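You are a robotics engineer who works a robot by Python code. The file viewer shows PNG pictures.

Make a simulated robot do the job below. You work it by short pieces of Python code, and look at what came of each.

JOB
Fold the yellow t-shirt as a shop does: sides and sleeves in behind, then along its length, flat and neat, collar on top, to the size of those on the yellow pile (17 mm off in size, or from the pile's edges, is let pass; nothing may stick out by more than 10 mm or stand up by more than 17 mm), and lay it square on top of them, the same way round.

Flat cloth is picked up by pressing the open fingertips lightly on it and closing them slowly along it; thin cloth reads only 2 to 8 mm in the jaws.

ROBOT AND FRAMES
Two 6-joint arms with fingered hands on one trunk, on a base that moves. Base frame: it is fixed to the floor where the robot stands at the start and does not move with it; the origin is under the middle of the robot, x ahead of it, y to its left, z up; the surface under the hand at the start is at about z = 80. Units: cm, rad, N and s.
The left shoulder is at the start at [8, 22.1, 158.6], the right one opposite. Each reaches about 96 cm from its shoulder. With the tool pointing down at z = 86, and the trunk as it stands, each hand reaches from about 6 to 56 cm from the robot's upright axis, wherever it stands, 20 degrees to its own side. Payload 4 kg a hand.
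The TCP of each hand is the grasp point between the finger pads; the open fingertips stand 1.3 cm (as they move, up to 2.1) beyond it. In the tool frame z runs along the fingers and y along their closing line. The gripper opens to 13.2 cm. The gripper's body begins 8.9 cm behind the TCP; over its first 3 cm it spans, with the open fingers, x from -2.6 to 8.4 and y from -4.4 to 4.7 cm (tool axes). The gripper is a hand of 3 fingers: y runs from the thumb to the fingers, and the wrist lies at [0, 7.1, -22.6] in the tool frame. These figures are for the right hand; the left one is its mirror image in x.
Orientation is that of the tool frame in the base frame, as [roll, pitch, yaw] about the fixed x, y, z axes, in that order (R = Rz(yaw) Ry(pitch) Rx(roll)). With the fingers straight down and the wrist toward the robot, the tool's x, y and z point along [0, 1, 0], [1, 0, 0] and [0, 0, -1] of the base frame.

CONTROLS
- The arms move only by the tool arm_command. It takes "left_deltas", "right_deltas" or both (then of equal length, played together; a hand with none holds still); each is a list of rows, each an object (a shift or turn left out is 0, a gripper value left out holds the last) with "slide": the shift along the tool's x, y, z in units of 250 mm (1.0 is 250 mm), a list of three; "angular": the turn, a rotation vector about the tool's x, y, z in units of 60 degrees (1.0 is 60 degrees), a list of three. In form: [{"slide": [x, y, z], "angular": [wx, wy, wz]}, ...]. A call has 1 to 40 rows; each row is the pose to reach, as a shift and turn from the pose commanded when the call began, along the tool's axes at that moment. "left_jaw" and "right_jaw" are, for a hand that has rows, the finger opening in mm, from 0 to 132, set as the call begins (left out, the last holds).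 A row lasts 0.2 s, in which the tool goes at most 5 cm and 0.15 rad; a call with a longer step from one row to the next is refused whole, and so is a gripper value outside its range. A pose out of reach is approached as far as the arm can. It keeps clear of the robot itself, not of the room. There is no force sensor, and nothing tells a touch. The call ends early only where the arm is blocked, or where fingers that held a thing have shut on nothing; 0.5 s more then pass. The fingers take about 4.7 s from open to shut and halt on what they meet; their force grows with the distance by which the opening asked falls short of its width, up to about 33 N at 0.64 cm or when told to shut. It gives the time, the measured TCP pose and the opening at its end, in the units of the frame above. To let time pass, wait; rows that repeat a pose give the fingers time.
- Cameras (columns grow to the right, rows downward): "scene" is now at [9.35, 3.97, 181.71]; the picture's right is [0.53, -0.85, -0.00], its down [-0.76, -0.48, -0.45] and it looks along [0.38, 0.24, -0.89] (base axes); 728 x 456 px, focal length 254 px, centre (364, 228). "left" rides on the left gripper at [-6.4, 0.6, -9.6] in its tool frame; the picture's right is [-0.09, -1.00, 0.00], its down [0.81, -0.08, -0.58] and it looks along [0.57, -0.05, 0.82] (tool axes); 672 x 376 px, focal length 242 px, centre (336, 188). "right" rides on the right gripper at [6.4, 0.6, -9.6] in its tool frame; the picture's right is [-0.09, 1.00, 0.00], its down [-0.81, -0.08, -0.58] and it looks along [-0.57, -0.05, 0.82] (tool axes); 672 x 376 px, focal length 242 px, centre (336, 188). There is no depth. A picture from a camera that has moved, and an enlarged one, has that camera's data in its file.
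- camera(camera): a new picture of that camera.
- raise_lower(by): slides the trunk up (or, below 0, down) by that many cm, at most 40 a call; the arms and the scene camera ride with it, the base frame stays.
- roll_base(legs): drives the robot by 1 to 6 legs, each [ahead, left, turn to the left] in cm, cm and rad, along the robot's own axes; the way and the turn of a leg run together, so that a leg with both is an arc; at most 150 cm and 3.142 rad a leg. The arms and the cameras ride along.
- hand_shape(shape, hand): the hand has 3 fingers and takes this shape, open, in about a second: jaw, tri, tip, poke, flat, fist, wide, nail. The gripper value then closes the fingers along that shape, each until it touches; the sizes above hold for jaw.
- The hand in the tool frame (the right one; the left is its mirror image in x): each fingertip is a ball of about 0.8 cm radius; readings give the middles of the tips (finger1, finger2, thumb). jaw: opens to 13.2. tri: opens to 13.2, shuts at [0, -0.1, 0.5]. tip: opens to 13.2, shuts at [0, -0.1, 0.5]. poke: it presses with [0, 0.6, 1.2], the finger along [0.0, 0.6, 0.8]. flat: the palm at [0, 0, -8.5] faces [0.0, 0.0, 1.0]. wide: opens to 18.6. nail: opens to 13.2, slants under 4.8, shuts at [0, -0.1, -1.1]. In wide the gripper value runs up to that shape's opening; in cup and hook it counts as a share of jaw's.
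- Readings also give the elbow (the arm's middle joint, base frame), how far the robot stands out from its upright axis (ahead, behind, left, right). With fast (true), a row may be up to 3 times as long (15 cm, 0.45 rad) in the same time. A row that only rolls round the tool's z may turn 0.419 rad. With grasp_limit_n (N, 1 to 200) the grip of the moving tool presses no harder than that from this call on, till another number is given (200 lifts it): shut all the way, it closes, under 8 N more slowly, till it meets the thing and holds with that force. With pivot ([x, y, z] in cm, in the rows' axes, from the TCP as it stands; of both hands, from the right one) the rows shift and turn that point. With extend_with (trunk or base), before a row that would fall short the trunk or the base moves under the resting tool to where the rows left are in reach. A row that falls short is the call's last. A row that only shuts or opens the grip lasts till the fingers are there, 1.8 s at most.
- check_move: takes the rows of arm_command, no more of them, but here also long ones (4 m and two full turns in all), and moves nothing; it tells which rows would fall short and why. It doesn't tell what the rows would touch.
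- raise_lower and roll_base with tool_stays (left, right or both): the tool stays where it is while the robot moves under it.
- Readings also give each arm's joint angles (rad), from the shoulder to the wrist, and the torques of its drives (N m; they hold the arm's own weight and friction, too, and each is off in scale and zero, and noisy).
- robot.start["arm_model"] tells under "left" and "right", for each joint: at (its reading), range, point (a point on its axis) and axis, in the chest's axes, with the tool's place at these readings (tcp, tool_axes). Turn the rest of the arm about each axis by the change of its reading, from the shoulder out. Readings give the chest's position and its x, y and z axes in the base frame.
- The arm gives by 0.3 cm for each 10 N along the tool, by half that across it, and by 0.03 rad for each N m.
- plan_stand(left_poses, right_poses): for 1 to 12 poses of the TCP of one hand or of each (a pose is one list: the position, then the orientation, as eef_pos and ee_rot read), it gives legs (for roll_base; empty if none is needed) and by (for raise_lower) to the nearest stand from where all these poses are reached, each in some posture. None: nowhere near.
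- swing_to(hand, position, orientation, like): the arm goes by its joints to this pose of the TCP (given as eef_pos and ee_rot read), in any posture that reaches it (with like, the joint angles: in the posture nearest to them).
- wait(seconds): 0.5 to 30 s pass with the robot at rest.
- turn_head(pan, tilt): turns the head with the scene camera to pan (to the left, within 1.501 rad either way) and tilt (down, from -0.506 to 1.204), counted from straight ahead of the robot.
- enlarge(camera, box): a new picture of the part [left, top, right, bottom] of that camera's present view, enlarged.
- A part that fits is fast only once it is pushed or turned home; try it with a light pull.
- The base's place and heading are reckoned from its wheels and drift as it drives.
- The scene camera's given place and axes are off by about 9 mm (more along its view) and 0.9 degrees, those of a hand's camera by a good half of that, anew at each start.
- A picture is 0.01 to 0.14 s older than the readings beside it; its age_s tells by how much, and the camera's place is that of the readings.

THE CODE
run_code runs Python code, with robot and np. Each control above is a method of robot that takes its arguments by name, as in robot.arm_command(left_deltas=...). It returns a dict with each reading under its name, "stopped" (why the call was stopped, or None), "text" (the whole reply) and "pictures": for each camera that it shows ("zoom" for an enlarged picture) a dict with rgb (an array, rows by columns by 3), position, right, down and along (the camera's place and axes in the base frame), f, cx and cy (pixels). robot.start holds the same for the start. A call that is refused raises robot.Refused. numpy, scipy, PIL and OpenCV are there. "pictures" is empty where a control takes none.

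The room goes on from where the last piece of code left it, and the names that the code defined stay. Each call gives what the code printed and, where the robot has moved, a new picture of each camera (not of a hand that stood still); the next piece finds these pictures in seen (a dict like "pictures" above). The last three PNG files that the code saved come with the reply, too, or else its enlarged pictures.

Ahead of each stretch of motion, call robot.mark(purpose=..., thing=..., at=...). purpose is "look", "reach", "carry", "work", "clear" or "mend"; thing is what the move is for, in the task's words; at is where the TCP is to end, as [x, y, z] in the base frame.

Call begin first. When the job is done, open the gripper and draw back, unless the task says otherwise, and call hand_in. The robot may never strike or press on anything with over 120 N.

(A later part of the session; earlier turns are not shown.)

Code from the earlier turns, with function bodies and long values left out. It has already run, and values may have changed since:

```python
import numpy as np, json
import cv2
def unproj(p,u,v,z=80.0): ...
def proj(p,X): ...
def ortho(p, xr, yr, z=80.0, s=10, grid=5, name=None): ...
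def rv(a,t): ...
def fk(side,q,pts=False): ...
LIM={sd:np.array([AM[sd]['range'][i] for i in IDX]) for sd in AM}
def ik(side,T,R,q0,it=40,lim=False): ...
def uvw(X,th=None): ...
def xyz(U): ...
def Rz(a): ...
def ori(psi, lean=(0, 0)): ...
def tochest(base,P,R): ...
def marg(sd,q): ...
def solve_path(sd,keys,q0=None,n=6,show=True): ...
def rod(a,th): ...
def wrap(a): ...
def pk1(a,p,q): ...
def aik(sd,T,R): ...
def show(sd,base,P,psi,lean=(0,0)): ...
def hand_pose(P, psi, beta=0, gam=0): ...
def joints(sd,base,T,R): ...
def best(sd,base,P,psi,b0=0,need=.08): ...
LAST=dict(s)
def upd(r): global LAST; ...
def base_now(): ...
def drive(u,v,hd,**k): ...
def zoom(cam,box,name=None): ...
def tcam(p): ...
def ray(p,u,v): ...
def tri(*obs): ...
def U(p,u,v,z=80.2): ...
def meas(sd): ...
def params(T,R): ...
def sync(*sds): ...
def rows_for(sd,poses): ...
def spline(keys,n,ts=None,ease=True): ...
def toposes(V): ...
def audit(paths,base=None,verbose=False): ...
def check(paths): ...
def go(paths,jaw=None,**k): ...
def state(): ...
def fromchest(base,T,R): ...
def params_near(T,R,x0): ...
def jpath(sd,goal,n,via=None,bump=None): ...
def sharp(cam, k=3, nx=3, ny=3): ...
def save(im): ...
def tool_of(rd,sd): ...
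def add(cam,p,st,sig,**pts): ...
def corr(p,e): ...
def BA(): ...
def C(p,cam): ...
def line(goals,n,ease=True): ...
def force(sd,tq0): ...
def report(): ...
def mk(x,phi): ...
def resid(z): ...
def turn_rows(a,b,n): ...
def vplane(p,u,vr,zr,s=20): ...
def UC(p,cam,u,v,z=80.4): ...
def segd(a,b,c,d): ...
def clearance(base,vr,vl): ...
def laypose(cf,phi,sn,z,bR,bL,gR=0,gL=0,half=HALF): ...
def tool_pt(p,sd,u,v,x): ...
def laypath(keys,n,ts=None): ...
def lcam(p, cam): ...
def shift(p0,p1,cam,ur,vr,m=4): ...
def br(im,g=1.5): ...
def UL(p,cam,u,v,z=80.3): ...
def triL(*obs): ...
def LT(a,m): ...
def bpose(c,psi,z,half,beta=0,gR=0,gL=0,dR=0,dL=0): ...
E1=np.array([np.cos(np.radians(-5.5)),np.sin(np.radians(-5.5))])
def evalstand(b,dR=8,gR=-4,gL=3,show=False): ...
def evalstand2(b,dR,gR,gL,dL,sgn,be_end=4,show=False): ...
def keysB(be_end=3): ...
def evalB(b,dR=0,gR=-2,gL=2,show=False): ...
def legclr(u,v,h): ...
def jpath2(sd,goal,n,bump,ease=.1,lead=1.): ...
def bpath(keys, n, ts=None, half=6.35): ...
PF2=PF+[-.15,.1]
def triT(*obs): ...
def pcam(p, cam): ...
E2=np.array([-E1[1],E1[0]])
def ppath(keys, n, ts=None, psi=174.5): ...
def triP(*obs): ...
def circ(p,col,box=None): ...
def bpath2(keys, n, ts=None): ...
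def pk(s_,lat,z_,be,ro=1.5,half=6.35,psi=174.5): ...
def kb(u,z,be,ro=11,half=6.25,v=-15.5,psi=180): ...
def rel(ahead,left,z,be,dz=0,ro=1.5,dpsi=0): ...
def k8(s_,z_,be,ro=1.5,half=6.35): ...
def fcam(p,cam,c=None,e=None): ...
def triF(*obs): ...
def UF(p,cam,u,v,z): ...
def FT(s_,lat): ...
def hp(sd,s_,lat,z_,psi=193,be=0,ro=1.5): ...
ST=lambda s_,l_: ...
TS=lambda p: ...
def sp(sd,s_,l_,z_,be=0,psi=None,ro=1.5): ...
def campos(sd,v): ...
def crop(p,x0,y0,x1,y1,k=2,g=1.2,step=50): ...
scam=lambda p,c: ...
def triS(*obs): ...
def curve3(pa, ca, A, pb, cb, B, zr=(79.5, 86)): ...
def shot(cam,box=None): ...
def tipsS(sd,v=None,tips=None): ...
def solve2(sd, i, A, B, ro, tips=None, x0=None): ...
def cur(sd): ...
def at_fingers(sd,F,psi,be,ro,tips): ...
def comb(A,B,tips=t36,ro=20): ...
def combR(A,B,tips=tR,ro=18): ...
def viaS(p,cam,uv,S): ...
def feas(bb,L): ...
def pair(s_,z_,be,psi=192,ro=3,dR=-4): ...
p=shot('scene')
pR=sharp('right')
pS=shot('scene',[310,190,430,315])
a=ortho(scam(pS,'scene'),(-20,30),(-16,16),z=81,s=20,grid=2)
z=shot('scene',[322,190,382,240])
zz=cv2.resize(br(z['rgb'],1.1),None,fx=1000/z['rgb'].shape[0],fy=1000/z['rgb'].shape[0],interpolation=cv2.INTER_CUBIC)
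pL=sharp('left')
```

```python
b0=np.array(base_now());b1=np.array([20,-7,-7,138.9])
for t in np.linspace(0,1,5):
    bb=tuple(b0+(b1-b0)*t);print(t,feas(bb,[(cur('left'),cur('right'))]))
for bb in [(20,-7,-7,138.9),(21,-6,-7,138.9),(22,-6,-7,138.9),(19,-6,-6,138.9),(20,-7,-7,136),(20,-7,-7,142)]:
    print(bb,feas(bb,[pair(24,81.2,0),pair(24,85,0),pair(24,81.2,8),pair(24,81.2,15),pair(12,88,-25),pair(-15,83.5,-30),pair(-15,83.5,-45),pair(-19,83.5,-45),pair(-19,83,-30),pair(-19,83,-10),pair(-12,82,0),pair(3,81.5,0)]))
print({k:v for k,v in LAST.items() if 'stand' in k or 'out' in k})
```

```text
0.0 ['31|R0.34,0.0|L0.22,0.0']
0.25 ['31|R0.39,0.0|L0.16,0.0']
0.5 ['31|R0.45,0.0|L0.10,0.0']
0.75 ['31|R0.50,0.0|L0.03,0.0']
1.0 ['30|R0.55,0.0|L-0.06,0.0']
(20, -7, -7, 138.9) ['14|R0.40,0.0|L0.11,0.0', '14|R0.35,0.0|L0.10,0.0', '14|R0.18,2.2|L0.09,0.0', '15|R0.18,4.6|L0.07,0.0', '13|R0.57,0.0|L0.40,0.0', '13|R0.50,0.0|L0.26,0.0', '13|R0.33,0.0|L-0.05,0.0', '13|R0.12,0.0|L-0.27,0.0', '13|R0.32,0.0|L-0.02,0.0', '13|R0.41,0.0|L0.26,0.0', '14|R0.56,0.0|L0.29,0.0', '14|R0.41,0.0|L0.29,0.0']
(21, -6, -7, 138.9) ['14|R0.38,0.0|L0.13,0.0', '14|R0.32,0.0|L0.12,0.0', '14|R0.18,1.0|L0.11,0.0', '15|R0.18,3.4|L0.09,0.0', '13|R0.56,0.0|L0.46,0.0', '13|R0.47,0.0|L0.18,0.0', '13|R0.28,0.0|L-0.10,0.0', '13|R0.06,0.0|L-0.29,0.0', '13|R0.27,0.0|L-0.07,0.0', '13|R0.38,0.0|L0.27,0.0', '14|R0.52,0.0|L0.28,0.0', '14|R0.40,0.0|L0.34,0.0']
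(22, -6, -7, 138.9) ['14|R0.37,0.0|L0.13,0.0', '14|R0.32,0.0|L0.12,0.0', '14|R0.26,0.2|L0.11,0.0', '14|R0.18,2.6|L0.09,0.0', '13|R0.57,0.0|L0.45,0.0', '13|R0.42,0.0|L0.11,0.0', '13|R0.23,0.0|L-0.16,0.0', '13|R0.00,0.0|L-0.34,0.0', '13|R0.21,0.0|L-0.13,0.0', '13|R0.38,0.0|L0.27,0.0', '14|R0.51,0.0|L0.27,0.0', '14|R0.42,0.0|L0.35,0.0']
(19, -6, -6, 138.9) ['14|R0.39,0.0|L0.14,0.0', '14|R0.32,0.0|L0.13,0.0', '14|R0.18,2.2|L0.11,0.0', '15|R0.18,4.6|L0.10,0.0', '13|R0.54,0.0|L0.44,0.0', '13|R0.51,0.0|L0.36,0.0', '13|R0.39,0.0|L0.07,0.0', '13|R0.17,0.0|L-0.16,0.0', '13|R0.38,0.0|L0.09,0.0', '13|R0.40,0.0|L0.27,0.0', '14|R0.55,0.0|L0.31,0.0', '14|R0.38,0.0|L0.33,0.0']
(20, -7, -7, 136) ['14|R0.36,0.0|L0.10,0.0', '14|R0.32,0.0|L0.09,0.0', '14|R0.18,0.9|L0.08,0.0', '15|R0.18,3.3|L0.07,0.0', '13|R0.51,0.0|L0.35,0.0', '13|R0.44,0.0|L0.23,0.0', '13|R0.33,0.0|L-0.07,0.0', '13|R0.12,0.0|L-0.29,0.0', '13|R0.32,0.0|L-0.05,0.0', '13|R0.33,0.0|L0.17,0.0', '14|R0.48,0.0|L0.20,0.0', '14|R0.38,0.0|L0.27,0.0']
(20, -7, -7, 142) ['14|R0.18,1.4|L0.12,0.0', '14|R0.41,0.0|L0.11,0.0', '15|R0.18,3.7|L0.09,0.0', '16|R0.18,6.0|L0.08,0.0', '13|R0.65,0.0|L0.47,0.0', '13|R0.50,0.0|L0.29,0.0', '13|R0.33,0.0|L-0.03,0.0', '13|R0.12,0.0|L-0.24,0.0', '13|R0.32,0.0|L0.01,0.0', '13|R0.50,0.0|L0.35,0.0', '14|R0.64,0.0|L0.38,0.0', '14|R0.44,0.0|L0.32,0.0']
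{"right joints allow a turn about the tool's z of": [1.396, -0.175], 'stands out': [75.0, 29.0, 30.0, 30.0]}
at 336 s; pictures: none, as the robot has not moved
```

```python
def pp(k):
    d=bpose(np.array(k[:2]),k[2],k[3],k[6],k[4],-k[5],k[5],-4);return d['left'],d['right']
for bb in [(19,-6,-6,138.9),(19,-5,-6,138.9),(19,-5,-5,138.9),(20,-5,-6,138.9),(19,-4.5,-6.5,138.9),(19.5,-5,-7,138.9)]:
    print(bb,feas(bb,[(cur('left'),cur('right')),pair(24.5,81.2,0),pair(-15,83.5,-35),pair(-19,83,-30),pp(pk(-1,-.3,87.3,0)),pp(pk(0,-.3,87.3,0)),pp(pk(-1,-.3,92,0)),pp(pk(-20,-.3,88,0)),pp(pk(-28,3,87,-10))]))
```

```text
(19, -6, -6, 138.9) ['31|R0.53,0.0|L-0.02,0.0', '14|R0.19,0.3|L0.14,0.0', '13|R0.50,0.0|L0.25,0.0', '13|R0.38,0.0|L0.09,0.0', '13|R0.13,0.0|L0.32,0.0', '13|R0.14,0.0|L0.33,0.0', '13|R0.11,0.0|L0.27,0.0', '13|R0.15,0.0|L0.35,0.0', '13|R0.38,0.0|L0.46,0.0']
(19, -5, -6, 138.9) ['31|R0.51,0.0|L0.00,0.0', '14|R0.38,0.0|L0.16,0.0', '13|R0.52,0.0|L0.25,0.0', '13|R0.39,0.0|L0.10,0.0', '13|R0.11,0.0|L0.34,0.0', '13|R0.12,0.0|L0.36,0.0', '13|R0.09,0.0|L0.29,0.0', '13|R0.13,0.0|L0.37,0.0', '13|R0.35,0.0|L0.48,0.0']
(19, -5, -5, 138.9) ['31|R0.51,0.0|L0.01,0.0', '14|R0.36,0.0|L0.17,0.0', '13|R0.52,0.0|L0.28,0.0', '13|R0.38,0.0|L0.12,0.0', '13|R0.11,0.0|L0.35,0.0', '13|R0.11,0.0|L0.37,0.0', '13|R0.09,0.0|L0.30,0.0', '13|R0.13,0.0|L0.37,0.0', '13|R0.35,0.0|L0.48,0.0']
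(20, -5, -6, 138.9) ['31|R0.52,0.0|L-0.00,0.0', '14|R0.36,0.0|L0.16,0.0', '13|R0.47,0.0|L0.18,0.0', '13|R0.33,0.0|L0.03,0.0', '13|R0.11,0.0|L0.34,0.0', '13|R0.11,0.0|L0.35,0.0', '13|R0.09,0.0|L0.29,0.0', '13|R0.13,0.0|L0.38,0.0', '13|R0.36,0.0|L0.50,0.0']
(19, -4.5, -6.5, 138.9) ['31|R0.50,0.0|L0.01,0.0', '14|R0.36,0.0|L0.17,0.0', '13|R0.53,0.0|L0.24,0.0', '13|R0.40,0.0|L0.09,0.0', '13|R0.11,0.0|L0.35,0.0', '13|R0.11,0.0|L0.37,0.0', '13|R0.09,0.0|L0.30,0.0', '13|R0.12,0.0|L0.38,0.0', '13|R0.33,0.0|L0.49,0.0']
(19.5, -5, -7, 138.9) ['31|R0.52,0.0|L-0.01,0.0', '14|R0.38,0.0|L0.16,0.0', '13|R0.49,0.0|L0.19,0.0', '13|R0.36,0.0|L0.04,0.0', '13|R0.12,0.0|L0.33,0.0', '13|R0.12,0.0|L0.34,0.0', '13|R0.09,0.0|L0.29,0.0', '13|R0.13,0.0|L0.38,0.0', '13|R0.35,0.0|L0.49,0.0']
at 336 s; pictures: none, as the robot has not moved
```

```python
robot.mark(purpose='reach',thing='yellow t-shirt',at=[float(x) for x in xyz([*ST(24,-1),85])])
r=drive(19.5,-6,-6);print(r['stopped']);sync();b=base_now();print(b,cur('left'),cur('right'))
p=shot('scene');save(cv2.resize(br(p['rgb'],1.1),None,fx=2,fy=2,interpolation=cv2.INTER_CUBIC))
```

```text
None
(np.float64(19.270788756544423), np.float64(-5.828413223223029), np.float64(-6.359831525952137), 138.91) [  88.33    1.17   89.98 -175.28   -0.2    10.2 ] [  80.9   -28.26   92.01 -205.28    0.02   -2.01]
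at 338 s; pictures: scene, right, left, v159.png
```

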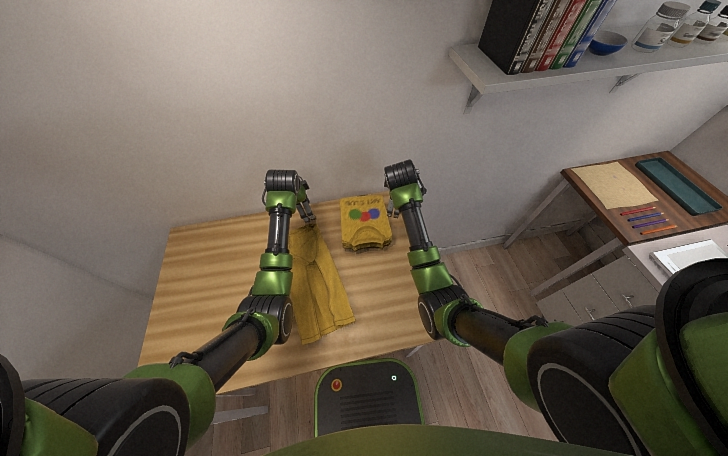

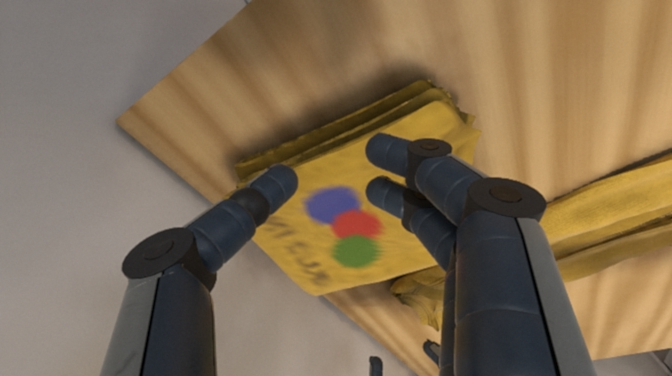

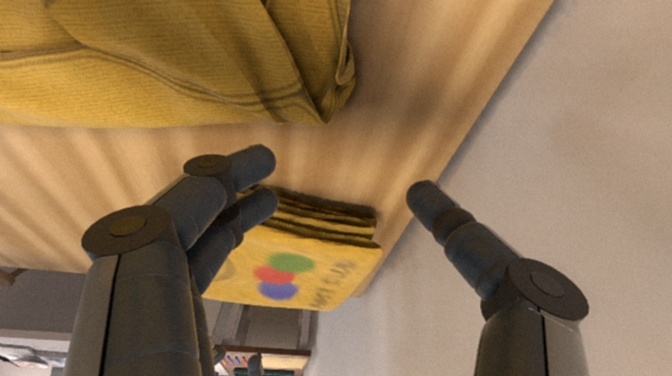

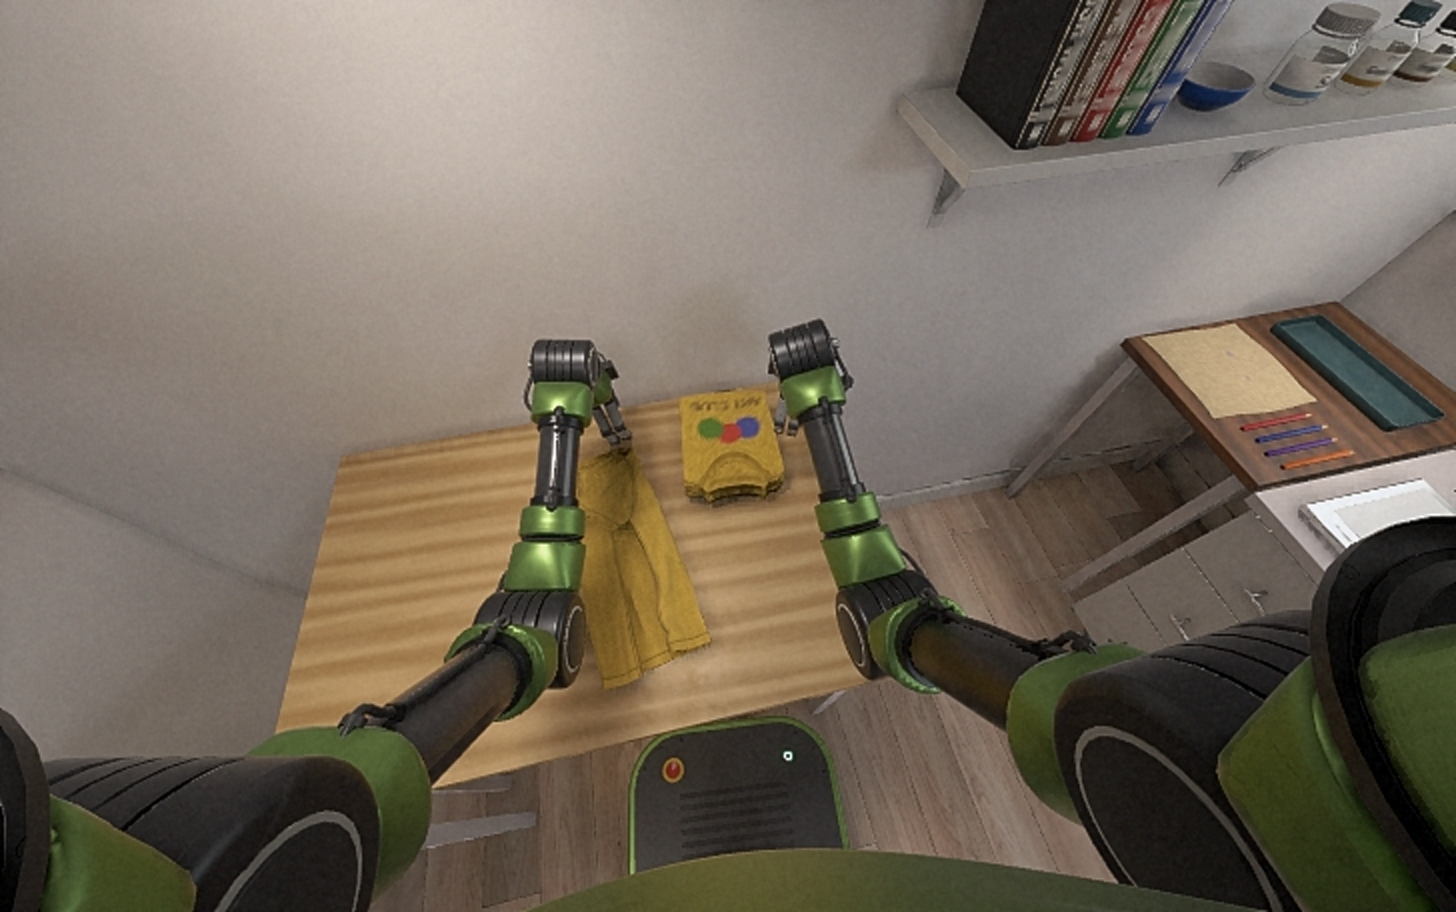

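```python
pP=shot('scene',[330,185,405,260]);pPile=pP
a=ortho(pcam(pP,'scene'),(-28,6),(-14,14),z=85.3,s=28,grid=2)
pS=shot('scene',[270,215,370,355])
a2=ortho(scam(pS,'scene'),(-20,30),(-16,16),z=81,s=19.04,grid=2)
h=min(len(a),len(a2));print(save(br(np.hstack([a[:h],a2[:h]]),1.1)))
zL=shot('left',[230,0,400,140]);print(zL['rgb'].shape,save(crop(zL,0,0,zL['rgb'].shape[1],zL['rgb'].shape[0],k=1.6,g=1.2)))
pR1=sharp('right');pL1=sharp('left')
```

```text
v160.png
(376, 672, 3) v161.png
at 338 s; pictures: v160.png, v161.png
```

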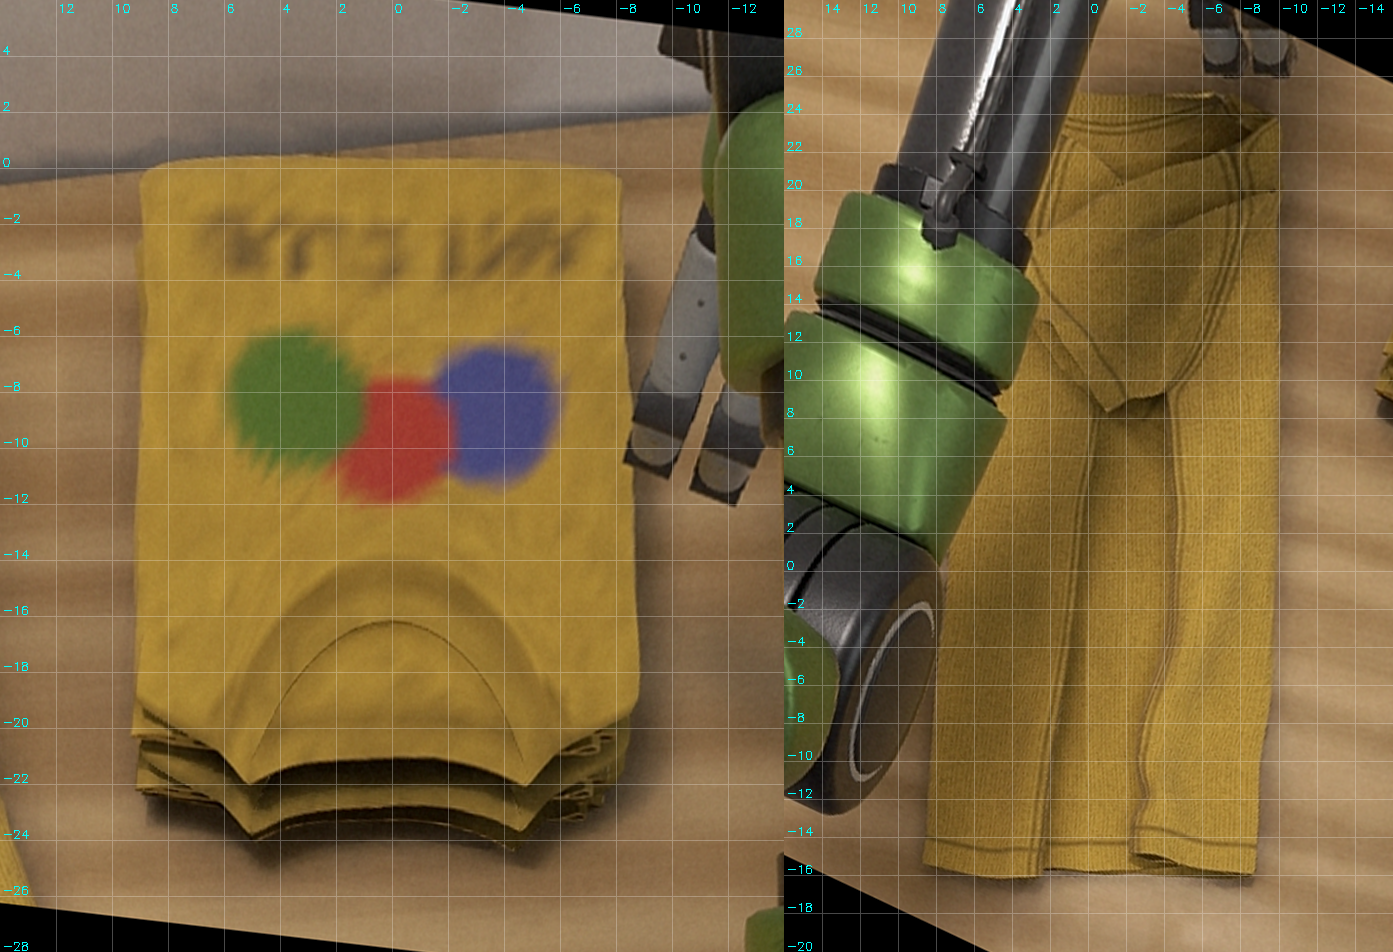

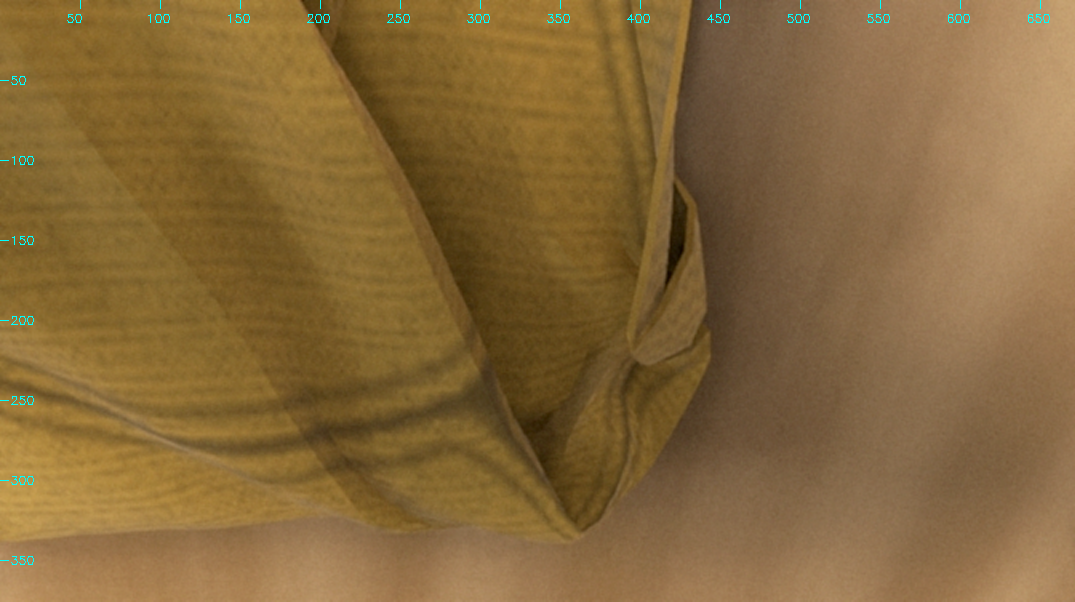

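```python
print(z['rgb'].shape)
k_=z['rgb'].shape[0]/1000
Z=lambda x,y:(z,'scene',(x-640)*k_,y*k_)
print('R tip',triS(Z(1595,145),(zL,'left',397,222)))
print('R corner',triS(Z(1748,155),(zL,'left',362,335)))
print('R armhole top',triS(Z(1662,240),(zL,'left',303,238)))
print('R tip old L',triS(Z(1595,145),(pL,'left',838/.75,580/.75)))
print('L tip',triS(Z(1090,178),(pR,'right',678/.75,634/.75)))
print('L corner',triS(Z(988,232),(pR,'right',718/.75,654/.75)))
print('sleeve tip',triS(Z(1157,595),(pR,'right',828/.75,583/.75),(pL,'left',722/.75,436/.75)))
print('L armhole top',triS(Z(1243,312),(pL,'left',843/.75,490/.75)))
for px in [(443,225),(428,110),(385,322),(440,205)]:
    o,d=ray(scam(zL,'left'),*px);print(px,[ (o+d*(zz-o[2])/d[2]).round(1) for zz in (80.4,81.2)])
```

```text
(456, 728, 3)
R tip (array([24.09, -6.34, 82.67]), 0.08)
R corner (array([23.  , -9.29, 82.69]), 0.08)
R armhole top (array([21.72, -7.01, 82.08]), 0.06)
R tip old L (array([24.57, -6.39, 81.78]), 0.16)
L tip (array([26.76,  3.85, 81.52]), 0.09)
L corner (array([25.19,  6.18, 82.34]), 0.13)
sleeve tip (array([16.22,  4.75, 81.37]), 0.33)
L armhole top (array([22.88,  1.49, 81.14]), 0.02)
(443, 225) [array([25.3, -7.4, 80.4]), array([25.3, -7.1, 81.2])]
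(428, 110) [array([24.9, -4.7, 80.4]), array([24.9, -4.5, 81.2])]
(385, 322) [array([ 23.5, -10.3,  80.4]), array([23.6, -9.8, 81.2])]
(440, 205) [array([25.2, -6.9, 80.4]), array([25.2, -6.6, 81.2])]
at 338 s; pictures: none, as the robot has not moved
```

```python
hL=sp('left',24.6,5.2,85,2,192,3);hR=sp('right',23.4,-7.7,85,2,188,3)
cL,cR=cur('left'),cur('right')
mL=(cL+np.array(hL))/2;mL[:2]=cL[:2]+.65*(np.array(hL[:2])-cL[:2]);mL[2]=89
mR=cR+.62*(np.array(hR)-cR);mR[2]=90.5
P={'left':spline([cL,mL,hL],11,[0,.58,1]),'right':spline([cR,mR,hR],11,[0,.58,1])}
audit(P);print(feas(b,list(zip(P['left'],P['right']))));r=check(P);assert 'every row' in r['text']
robot.mark(purpose='reach',thing='yellow t-shirt',at=[float(x) for x in xyz([*ST(24,-1.2),81.3])])
r=go(P,jaw={'left':42,'right':43});print(r['stopped'])
TQ0={sd:np.array(LAST[sd+'_joint torques']) for sd in ('left','right')}
print(tipsS('left').round(2),tipsS('right').round(2))
```

```text
left n 11 step 2.09 cm 0.026 rad min marg 0.11 at 7 over 0.0 dq 0.03 end [ 0.1   0.31  1.48 -0.11 -1.14 -2.89]
right n 11 step 4.54 cm 0.084 rad min marg 0.30 at 7 over 0.0 dq 0.15 end [-0.58  0.8   0.67 -0.22 -0.84 -2.7 ]
['31|R0.33,0.0|L0.21,0.0', '30|R0.33,0.0|L0.20,0.0', '28|R0.33,0.0|L0.18,0.0', '27|R0.32,0.0|L0.16,0.0', '24|R0.32,0.0|L0.14,0.0', '22|R0.31,0.0|L0.13,0.0', '19|R0.30,0.0|L0.11,0.0', '17|R0.30,0.0|L0.11,0.0', '16|R0.30,0.0|L0.11,0.0', '15|R0.30,0.0|L0.11,0.0', '14|R0.30,0.0|L0.11,0.0']
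every row is in reach
left fingertips at the last pose, as now bent (base frame): [[75.3, 34.7, 85.1], [76.3, 32.5, 85.3], [83.0, 37.1, 85.0]]
right fingertips at the last pose, as now bent (base frame): [[82.4, 21.3, 84.9], [81.5, 23.5, 85.2], [86.5, 24.3, 85.0]]
None
[[21.76  6.43 85.13]
 [21.69  3.95 85.2 ]
 [27.6   5.   85.05]] [[20.48 -8.65 84.97]
 [20.52 -6.24 85.2 ]
 [26.43 -8.04 85.07]]
at 341 s; pictures: scene, right, left
```

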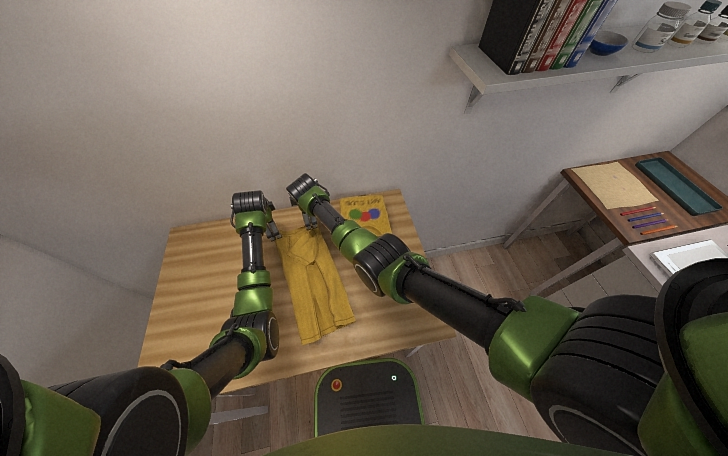

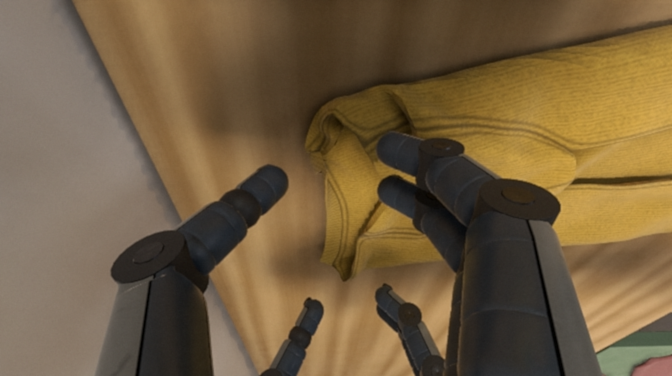

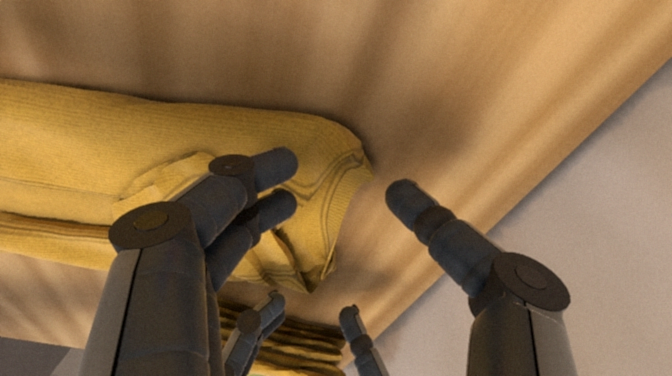

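```python
ims=[]
H={}
for sd,box in (('left',[250,80,420,220]),('right',[270,60,440,200])):
    p=shot(sd,box);H[sd]=p;im=crop(p,0,0,672,376,k=1.6,g=1.25);c=scam(p,sd)
    T=tipsS(sd)
    for t in T:
        for zz,col in ((81.25,(255,0,0)),(80.3,(0,0,255))):
            uv,a=proj(c,np.array([t[0],t[1],zz]));rr=c['f']*.8/a
            cv2.circle(im,(int(uv[0]*1.6),int(uv[1]*1.6)),int(rr*1.6) if zz>81 else 4,col,1 if zz>81 else -1)
    ims.append(im)
save(np.vstack(ims))
```

```text
at 341 s; pictures: v162.png
```

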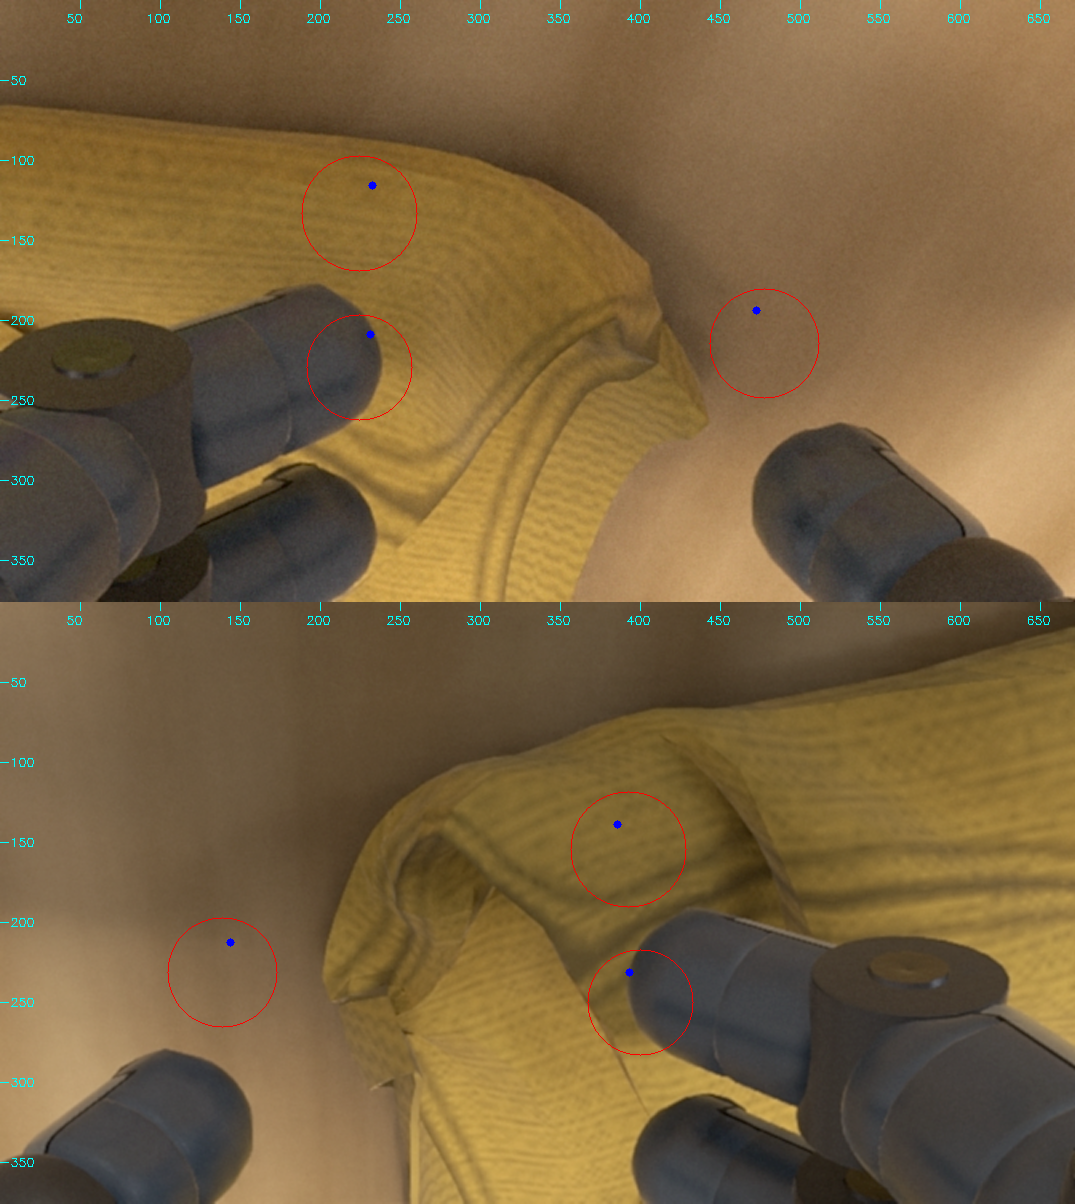

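```python
kR=[cur('right'),sp('right',20.3,-7.5,83.7,4,188,3),sp('right',19.9,-7.4,82.45,5,188,3),sp('right',21.3,-7.4,82.0,5,188,3),sp('right',23.7,-7.6,81.8,3,188,3)]
P={'right':spline(kR,10,[0,.28,.45,.68,1],ease=False),'left':spline([cur('left'),sp('left',24.5,5.1,81.9,2,192,2)],10)}
audit(P);r=check(P);assert 'every row' in r['text']
r=go(P);print(r['stopped']);report()
print(tipsS('left').round(2),tipsS('right').round(2))
ims=[]
for sd,box in (('left',[240,100,440,260]),('right',[240,90,440,250])):
    p=shot(sd,box);H[sd]=p;ims.append(crop(p,0,0,672,376,k=1.6,g=1.25))
save(np.vstack(ims))
```

```text
right n 10 step 1.54 cm 0.016 rad min marg 0.18 at 9 over 0.4 dq 0.18 end [-0.58  0.98  0.21 -0.29 -0.58 -2.6 ]
left n 10 step 0.48 cm 0.003 rad min marg 0.12 at 0 over 0.0 dq 0.01 end [ 0.09  0.3   1.4  -0.13 -1.05 -2.87]
every row is in reach
left fingertips at the last pose, as now bent (base frame): [[76.1, 35.0, 82.0], [77.2, 32.8, 82.1], [82.0, 36.5, 82.0]]
right fingertips at the last pose, as now bent (base frame): [[82.2, 21.4, 81.8], [81.2, 23.5, 82.0], [87.2, 24.7, 81.8]]
None
right cmd z 81.80 z 81.73 F -0.6 gap 4.24 [[1.12, 2.98, 0.6], [-1.22, 3.03, 0.51], [0.02, -3.02, 0.37]] [-0.6, 30.86, -0.15, 4.63, -0.13, 0.28, 0.13]
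left cmd z 81.90 z 81.96 F -0.0 gap 4.29 [[-1.26, 2.89, 0.49], [1.22, 2.9, 0.56], [0.02, -2.98, 0.42]] [0.7, 14.6, -0.26, 6.63, -0.1, 0.9, 0.43]
[[21.6   6.38 82.07]
 [21.53  3.9  82.1 ]
 [27.44  4.96 81.99]] [[20.72 -8.48 81.78]
 [20.9  -6.16 81.99]
 [26.8  -7.96 81.75]]
at 344 s; pictures: scene, right, left, v163.png
```

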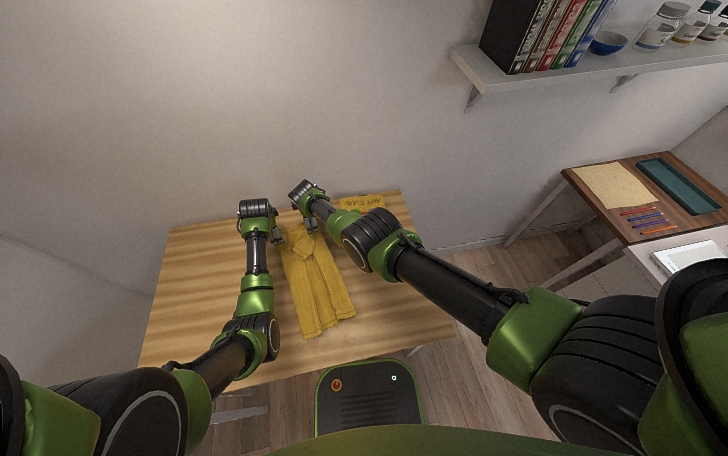

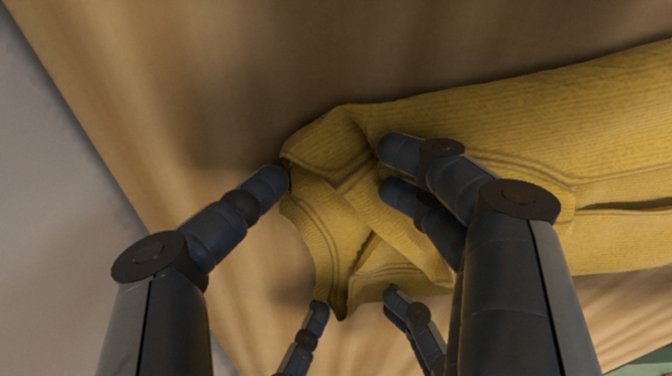

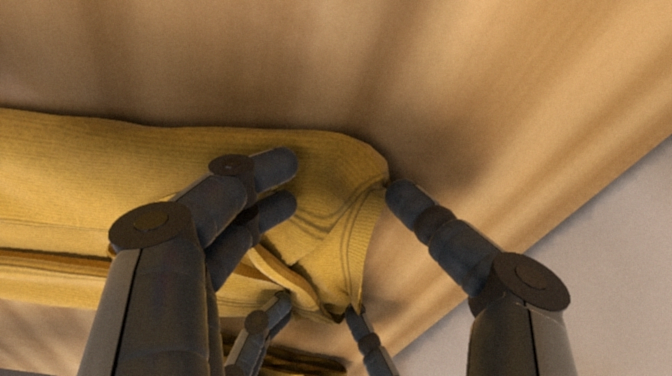

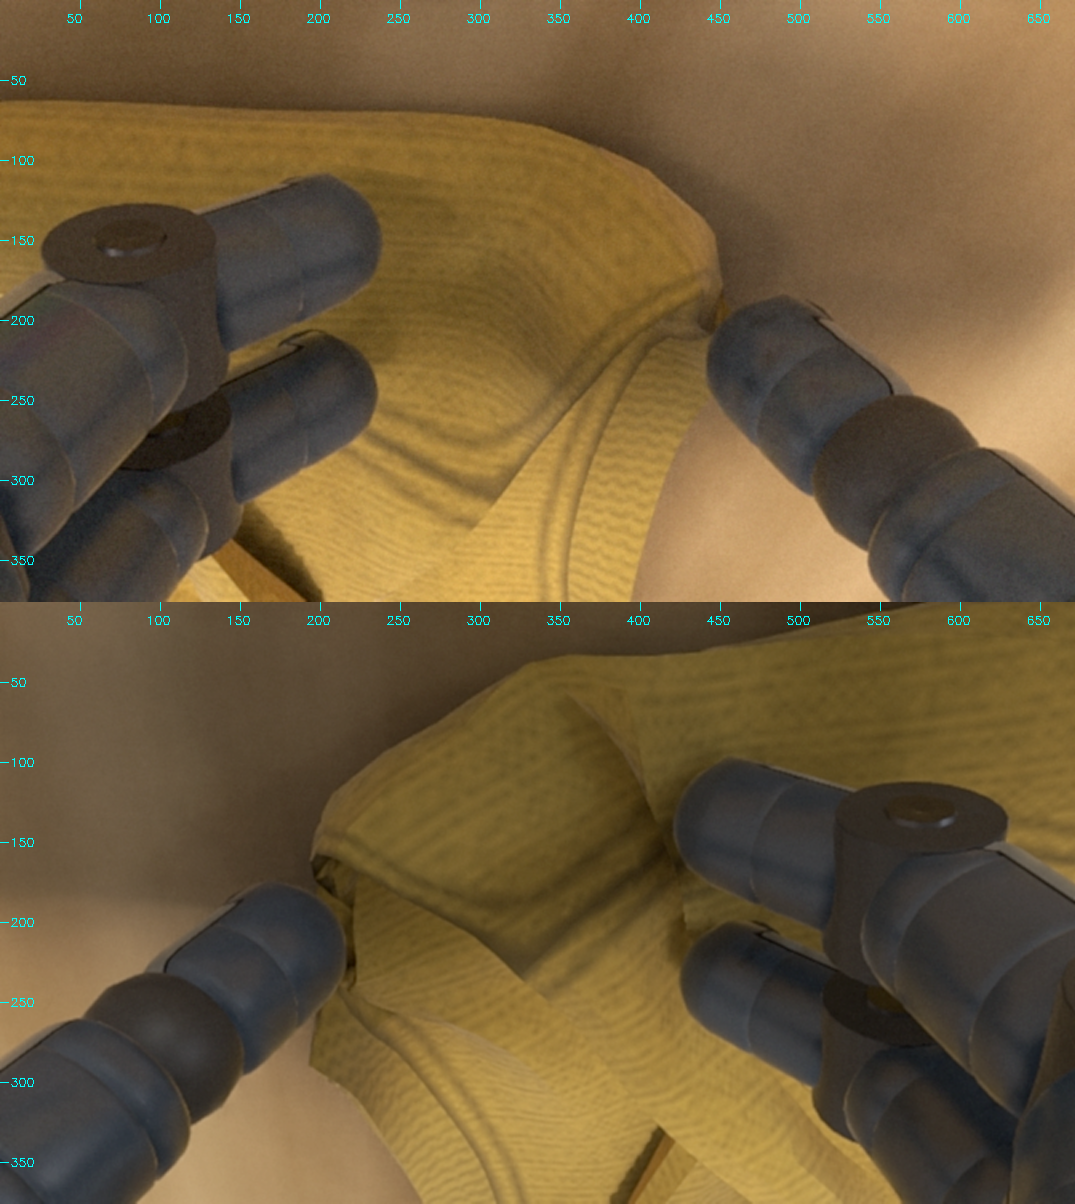

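```python
pS=shot('scene',[260,205,370,350])
a=ortho(scam(pS,'scene'),(-20,30),(-16,16),z=81,s=20,grid=2)
z=shot('scene',[268,212,332,272])
zL=shot('left',[230,215,400,345])
save(np.hstack([br(a,1.1),np.vstack([cv2.resize(crop(z,0,0,728,456,k=1.3,g=1.2),(894,500+60))[:500],crop(zL,0,0,672,376,k=1.33,g=1.2)[:500,:894]])]))
```

```text
at 344 s; pictures: v164.png
```

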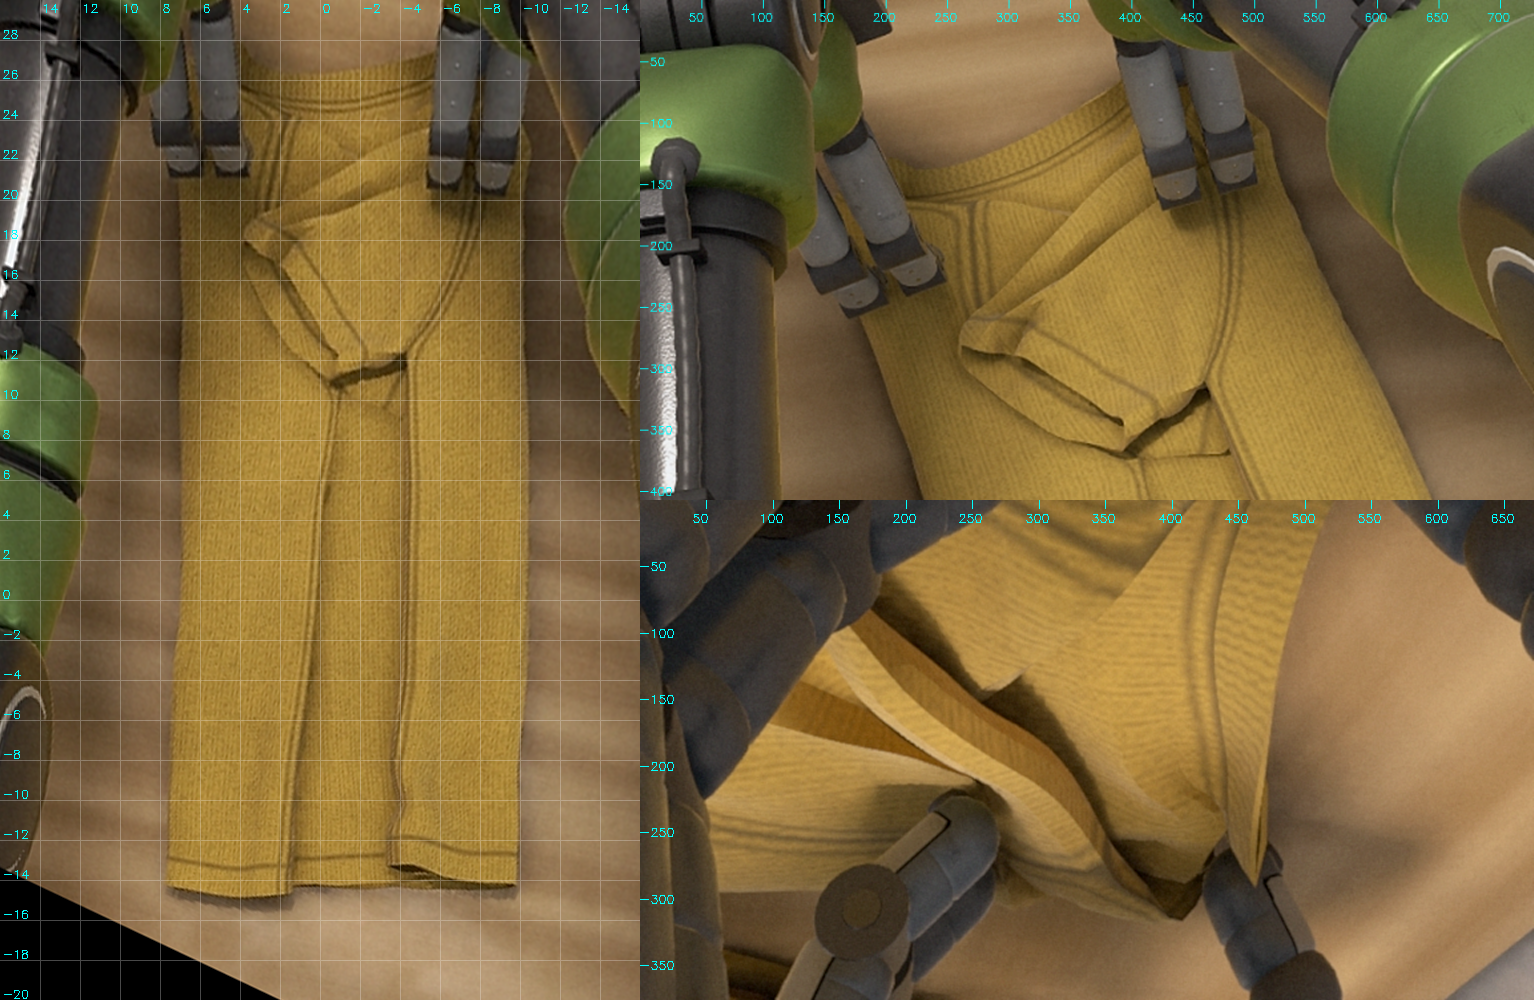

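```python
print(LAST['chest position'])
for be in (2,0,-2):
    P={'right':spline([cur('right'),sp('right',23.9,-7.6,83.0,be,188,3),sp('right',25.3,-7.7,83.1,be,188,3),sp('right',25.7,-7.7,81.8,be,188,3)],7,[0,.3,.62,1],ease=False),
       'left':spline([cur('left'),sp('left',24.8,5.1,82.6,2,192,2),sp('left',25.8,5.0,82.6,2,192,2),sp('left',26.0,5.0,81.8,2,192,2)],7,[0,.3,.62,1],ease=False)}
    audit(P);r=check(P)
```

```text
[20.49, -0.71, 138.91]
right n 7 step 0.77 cm 0.011 rad min marg 0.18 at 3 over 1.8 dq 0.13 end [-0.57  0.99  0.21 -0.29 -0.57 -2.61]
left n 7 step 0.52 cm 0.000 rad min marg 0.13 at 4 over 0.0 dq 0.02 end [ 0.09  0.35  1.33 -0.13 -1.03 -2.87]
right hand would fall short: row 4, 5, 6, 7 (row 4: the arm is stretched; short by 0.4 cm and 0.0 rad; the last pose is in reach with the trunk moved by -5.0 cm; with extend_with the robot looks for a place from which the rows are in reach)
left fingertips at the last pose, as now bent (base frame): [[77.5, 35.6, 81.9], [78.6, 33.4, 82.0], [83.3, 37.1, 81.9]]
right fingertips at the last pose, as now bent (base frame): [[83.9, 22.2, 81.8], [83.0, 24.4, 82.0], [89.0, 25.5, 81.8]]
right n 7 step 0.77 cm 0.034 rad min marg 0.18 at 4 over 1.3 dq 0.18 end [-0.58  0.98  0.21 -0.33 -0.54 -2.57]
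left n 7 step 0.52 cm 0.000 rad min marg 0.13 at 4 over 0.0 dq 0.02 end [ 0.09  0.35  1.33 -0.13 -1.03 -2.87]
right hand would fall short: row 6, 7 (row 6: the arm is stretched; short by 0.6 cm and 0.0 rad; the last pose is in reach with the trunk moved by -5.0 cm; with extend_with the robot looks for a place from which the rows are in reach)
left fingertips at the last pose, as now bent (base frame): [[77.5, 35.6, 81.9], [78.6, 33.4, 82.0], [83.3, 37.1, 81.9]]
right fingertips at the last pose, as now bent (base frame): [[83.9, 22.2, 81.7], [83.0, 24.4, 81.9], [89.0, 25.5, 81.9]]
right n 7 step 0.77 cm 0.057 rad min marg 0.18 at 5 over 0.7 dq 0.20 end [-0.58  0.97  0.21 -0.38 -0.5  -2.53]
left n 7 step 0.52 cm 0.000 rad min marg 0.13 at 4 over 0.0 dq 0.02 end [ 0.09  0.35  1.33 -0.13 -1.03 -2.87]
right hand would fall short: row 7 (row 7: the arm is stretched; short by 0.4 cm and 0.0 rad; the last pose is in reach with the trunk moved by -15.0 cm; with extend_with the robot looks for a place from which the rows are in reach)
left fingertips at the last pose, as now bent (base frame): [[77.5, 35.6, 81.9], [78.6, 33.4, 82.0], [83.3, 37.1, 81.9]]
right fingertips at the last pose, as now bent (base frame): [[83.9, 22.2, 81.5], [83.0, 24.4, 81.8], [89.0, 25.5, 82.0]]
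at 344 s; pictures: scene
```

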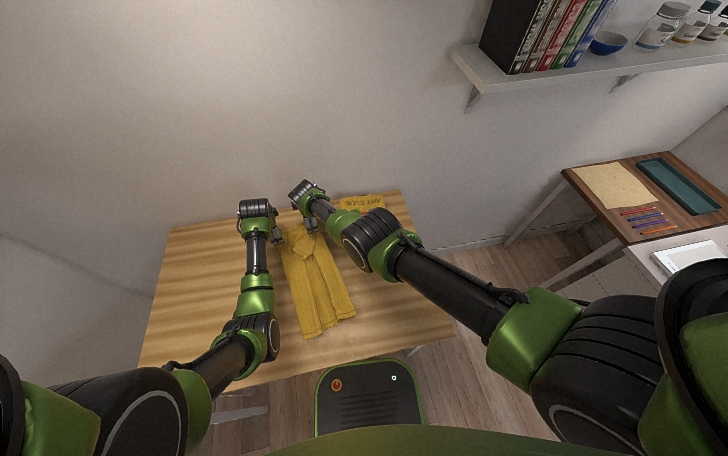

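```python
for psi,be,ro in [(188,-2,3),(193,-2,3),(196,-2,3),(193,-2,6),(193,-3,5),(193,-4,4),(196,-3,5)]:
    vr=sp('right',25.6,-7.7,81.1,be,psi,ro);vl=sp('left',26,5,81.1,2,192,2)
    T,R=hand_pose(vr[:3],*vr[3:]);q,ov=joints('right',b,T,R)
    print(psi,be,ro,feas(b,[(vl,vr)]),q.round(2),tipsS('right',vr).round(2).tolist())
print(LIM['right'])
```

```text
188 -2 3 ['14|R0.18,1.0|L0.13,0.0'] [-0.58  0.96  0.21 -0.39 -0.49 -2.52] [[22.49, -8.53, 80.89], [22.64, -6.2, 81.1], [28.55, -8.0, 81.38]]
193 -2 3 ['14|R0.18,0.9|L0.13,0.0'] [-0.57  0.96  0.21 -0.26 -0.46 -2.71] [[22.57, -8.8, 80.89], [22.52, -6.47, 81.1], [28.56, -7.74, 81.38]]
196 -2 3 ['14|R0.18,0.9|L0.13,0.0'] [-0.56  0.96  0.21 -0.17 -0.45 -2.83] [[22.63, -8.96, 80.89], [22.46, -6.63, 81.1], [28.56, -7.59, 81.38]]
193 -2 6 ['14|R0.18,0.7|L0.13,0.0'] [-0.55  0.96  0.21 -0.15 -0.44 -2.78] [[22.57, -8.79, 80.83], [22.52, -6.47, 81.16], [28.56, -7.75, 81.38]]
193 -3 5 ['14|R0.18,0.5|L0.13,0.0'] [-0.56  0.96  0.21 -0.2  -0.43 -2.74] [[22.58, -8.8, 80.79], [22.52, -6.47, 81.08], [28.56, -7.75, 81.43]]
193 -4 4 ['14|R0.22,0.3|L0.13,0.0'] [-0.57  0.93  0.26 -0.25 -0.44 -2.71] [[22.58, -8.8, 80.76], [22.53, -6.47, 81.01], [28.55, -7.75, 81.48]]
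196 -3 5 ['14|R0.13,0.5|L0.13,0.0'] [-0.55  0.96  0.21 -0.11 -0.42 -2.87] [[22.64, -8.95, 80.79], [22.46, -6.63, 81.08], [28.56, -7.6, 81.43]]
[[-1.87  1.87]
 [-1.15  2.16]
 [ 0.03  2.57]
 [-2.86  2.86]
 [-2.01  2.01]
 [-3.    3.  ]]
at 344 s; pictures: none, as the robot has not moved
```

```python
for zt in (138.9,135.9,134.9,133.9):
    bb=(*b[:3],zt)
    print(zt,feas(bb,[(sp('left',26,5,81.1,2,192,2),sp('right',25.7,-7.7,81.1,1,189,3)),(sp('left',26,5,83,2,192,2),sp('right',25.7,-7.7,83,1,189,3)),pair(-13,83.5,-35),pair(-18,83,-30),pair(-18,83,-40),pp(pk(-1,-.3,87.3,0)),pp(pk(0,-.3,87.3,0)),pp(pk(-1,-.3,92,0)),pp(pk(-20,-.3,88,0)),pp(pk(-28,3,87,-10))]))
```

```text
138.9 ['14|R0.18,1.9|L0.13,0.0', '14|R0.18,1.0|L0.12,0.0', '13|R0.57,0.0|L0.37,0.0', '13|R0.42,0.0|L0.12,0.0', '13|R0.28,0.0|L-0.05,0.0', '13|R0.13,0.0|L0.32,0.0', '13|R0.13,0.0|L0.33,0.0', '13|R0.11,0.0|L0.27,0.0', '13|R0.15,0.0|L0.36,0.0', '13|R0.37,0.0|L0.47,0.0']
135.9 ['14|R0.18,0.5|L0.12,0.0', '14|R0.30,0.0|L0.11,0.0', '13|R0.47,0.0|L0.35,0.0', '13|R0.41,0.0|L0.09,0.0', '13|R0.28,0.0|L-0.08,0.0', '13|R0.12,0.0|L0.29,0.0', '13|R0.12,0.0|L0.29,0.0', '13|R0.10,0.0|L0.25,0.0', '13|R0.13,0.0|L0.33,0.0', '13|R0.34,0.0|L0.43,0.0']
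134.9 ['14|R0.32,0.1|L0.12,0.0', '14|R0.28,0.0|L0.11,0.0', '13|R0.44,0.0|L0.34,0.0', '13|R0.38,0.0|L0.08,0.0', '13|R0.28,0.0|L-0.08,0.0', '13|R0.11,0.0|L0.28,0.0', '13|R0.11,0.0|L0.28,0.0', '13|R0.09,0.0|L0.25,0.0', '13|R0.13,0.0|L0.32,0.0', '13|R0.32,0.0|L0.42,0.0']
133.9 ['14|R0.30,0.0|L0.11,0.0', '14|R0.27,0.0|L0.11,0.0', '13|R0.41,0.0|L0.31,0.0', '13|R0.35,0.0|L0.07,0.0', '13|R0.28,0.0|L-0.09,0.0', '13|R0.11,0.0|L0.27,0.0', '13|R0.11,0.0|L0.28,0.0', '13|R0.09,0.0|L0.24,0.0', '13|R0.12,0.0|L0.32,0.0', '13|R0.31,0.0|L0.40,0.0']
at 344 s; pictures: none, as the robot has not moved
```

```python
robot.mark(purpose='reach',thing='yellow t-shirt',at=[float(x) for x in xyz([*ST(25.8,-1.3),81.3])])
P={'right':spline([cur('right'),sp('right',23.9,-7.6,83.2,2,189,3)],3),'left':spline([cur('left'),sp('left',24.8,5.1,82.8,2,192,2)],3)}
r=go(P);print(r['stopped'])
r=upd(robot.raise_lower(by=-4.5,tool_stays='both'));print(r['stopped']);sync();b=base_now();print(b,cur('left'),cur('right'),[TS(cur(s)) for s in ('left','right')])
ims=[]
for sd,box in (('left',[240,90,440,250]),('right',[240,80,440,240])):
    p=shot(sd,box);H[sd]=p;im=crop(p,0,0,672,376,k=1.6,g=1.25);c=scam(p,sd)
    T=tipsS(sd,sp('left',26,5,81.3,2,192,2) if sd=='left' else sp('right',25.7,-7.7,81.3,1,189,3));print(T.round(2))
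    for t in T:
        for zz,col in ((81.25,(255,0,0)),(80.3,(0,0,255))):
            uv,a=proj(c,np.array([t[0],t[1],zz]));rr=c['f']*.8/a
            cv2.circle(im,(int(uv[0]*1.6),int(uv[1]*1.6)),int(rr*1.6) if zz>81 else 4,col,1 if zz>81 else -1)
    ims.append(im)
save(np.vstack(ims))
```

```text
None
None
(np.float64(19.270788756544423), np.float64(-5.828413223223029), np.float64(-6.359831525952137), 134.44) [  85.81   14.87   82.89 -168.11    1.92    2.29] [  87.87    2.34   83.22 -171.08    2.09   -2.92] [array([24.85,  5.01]), array([23.97, -7.66])]
[[23.09  6.33 81.42]
 [23.03  3.85 81.44]
 [28.93  4.92 81.33]]
[[22.59 -8.59 81.24]
 [22.72 -6.26 81.46]
 [28.66 -7.95 81.43]]
at 346 s; pictures: scene, right, left, v165.png
```

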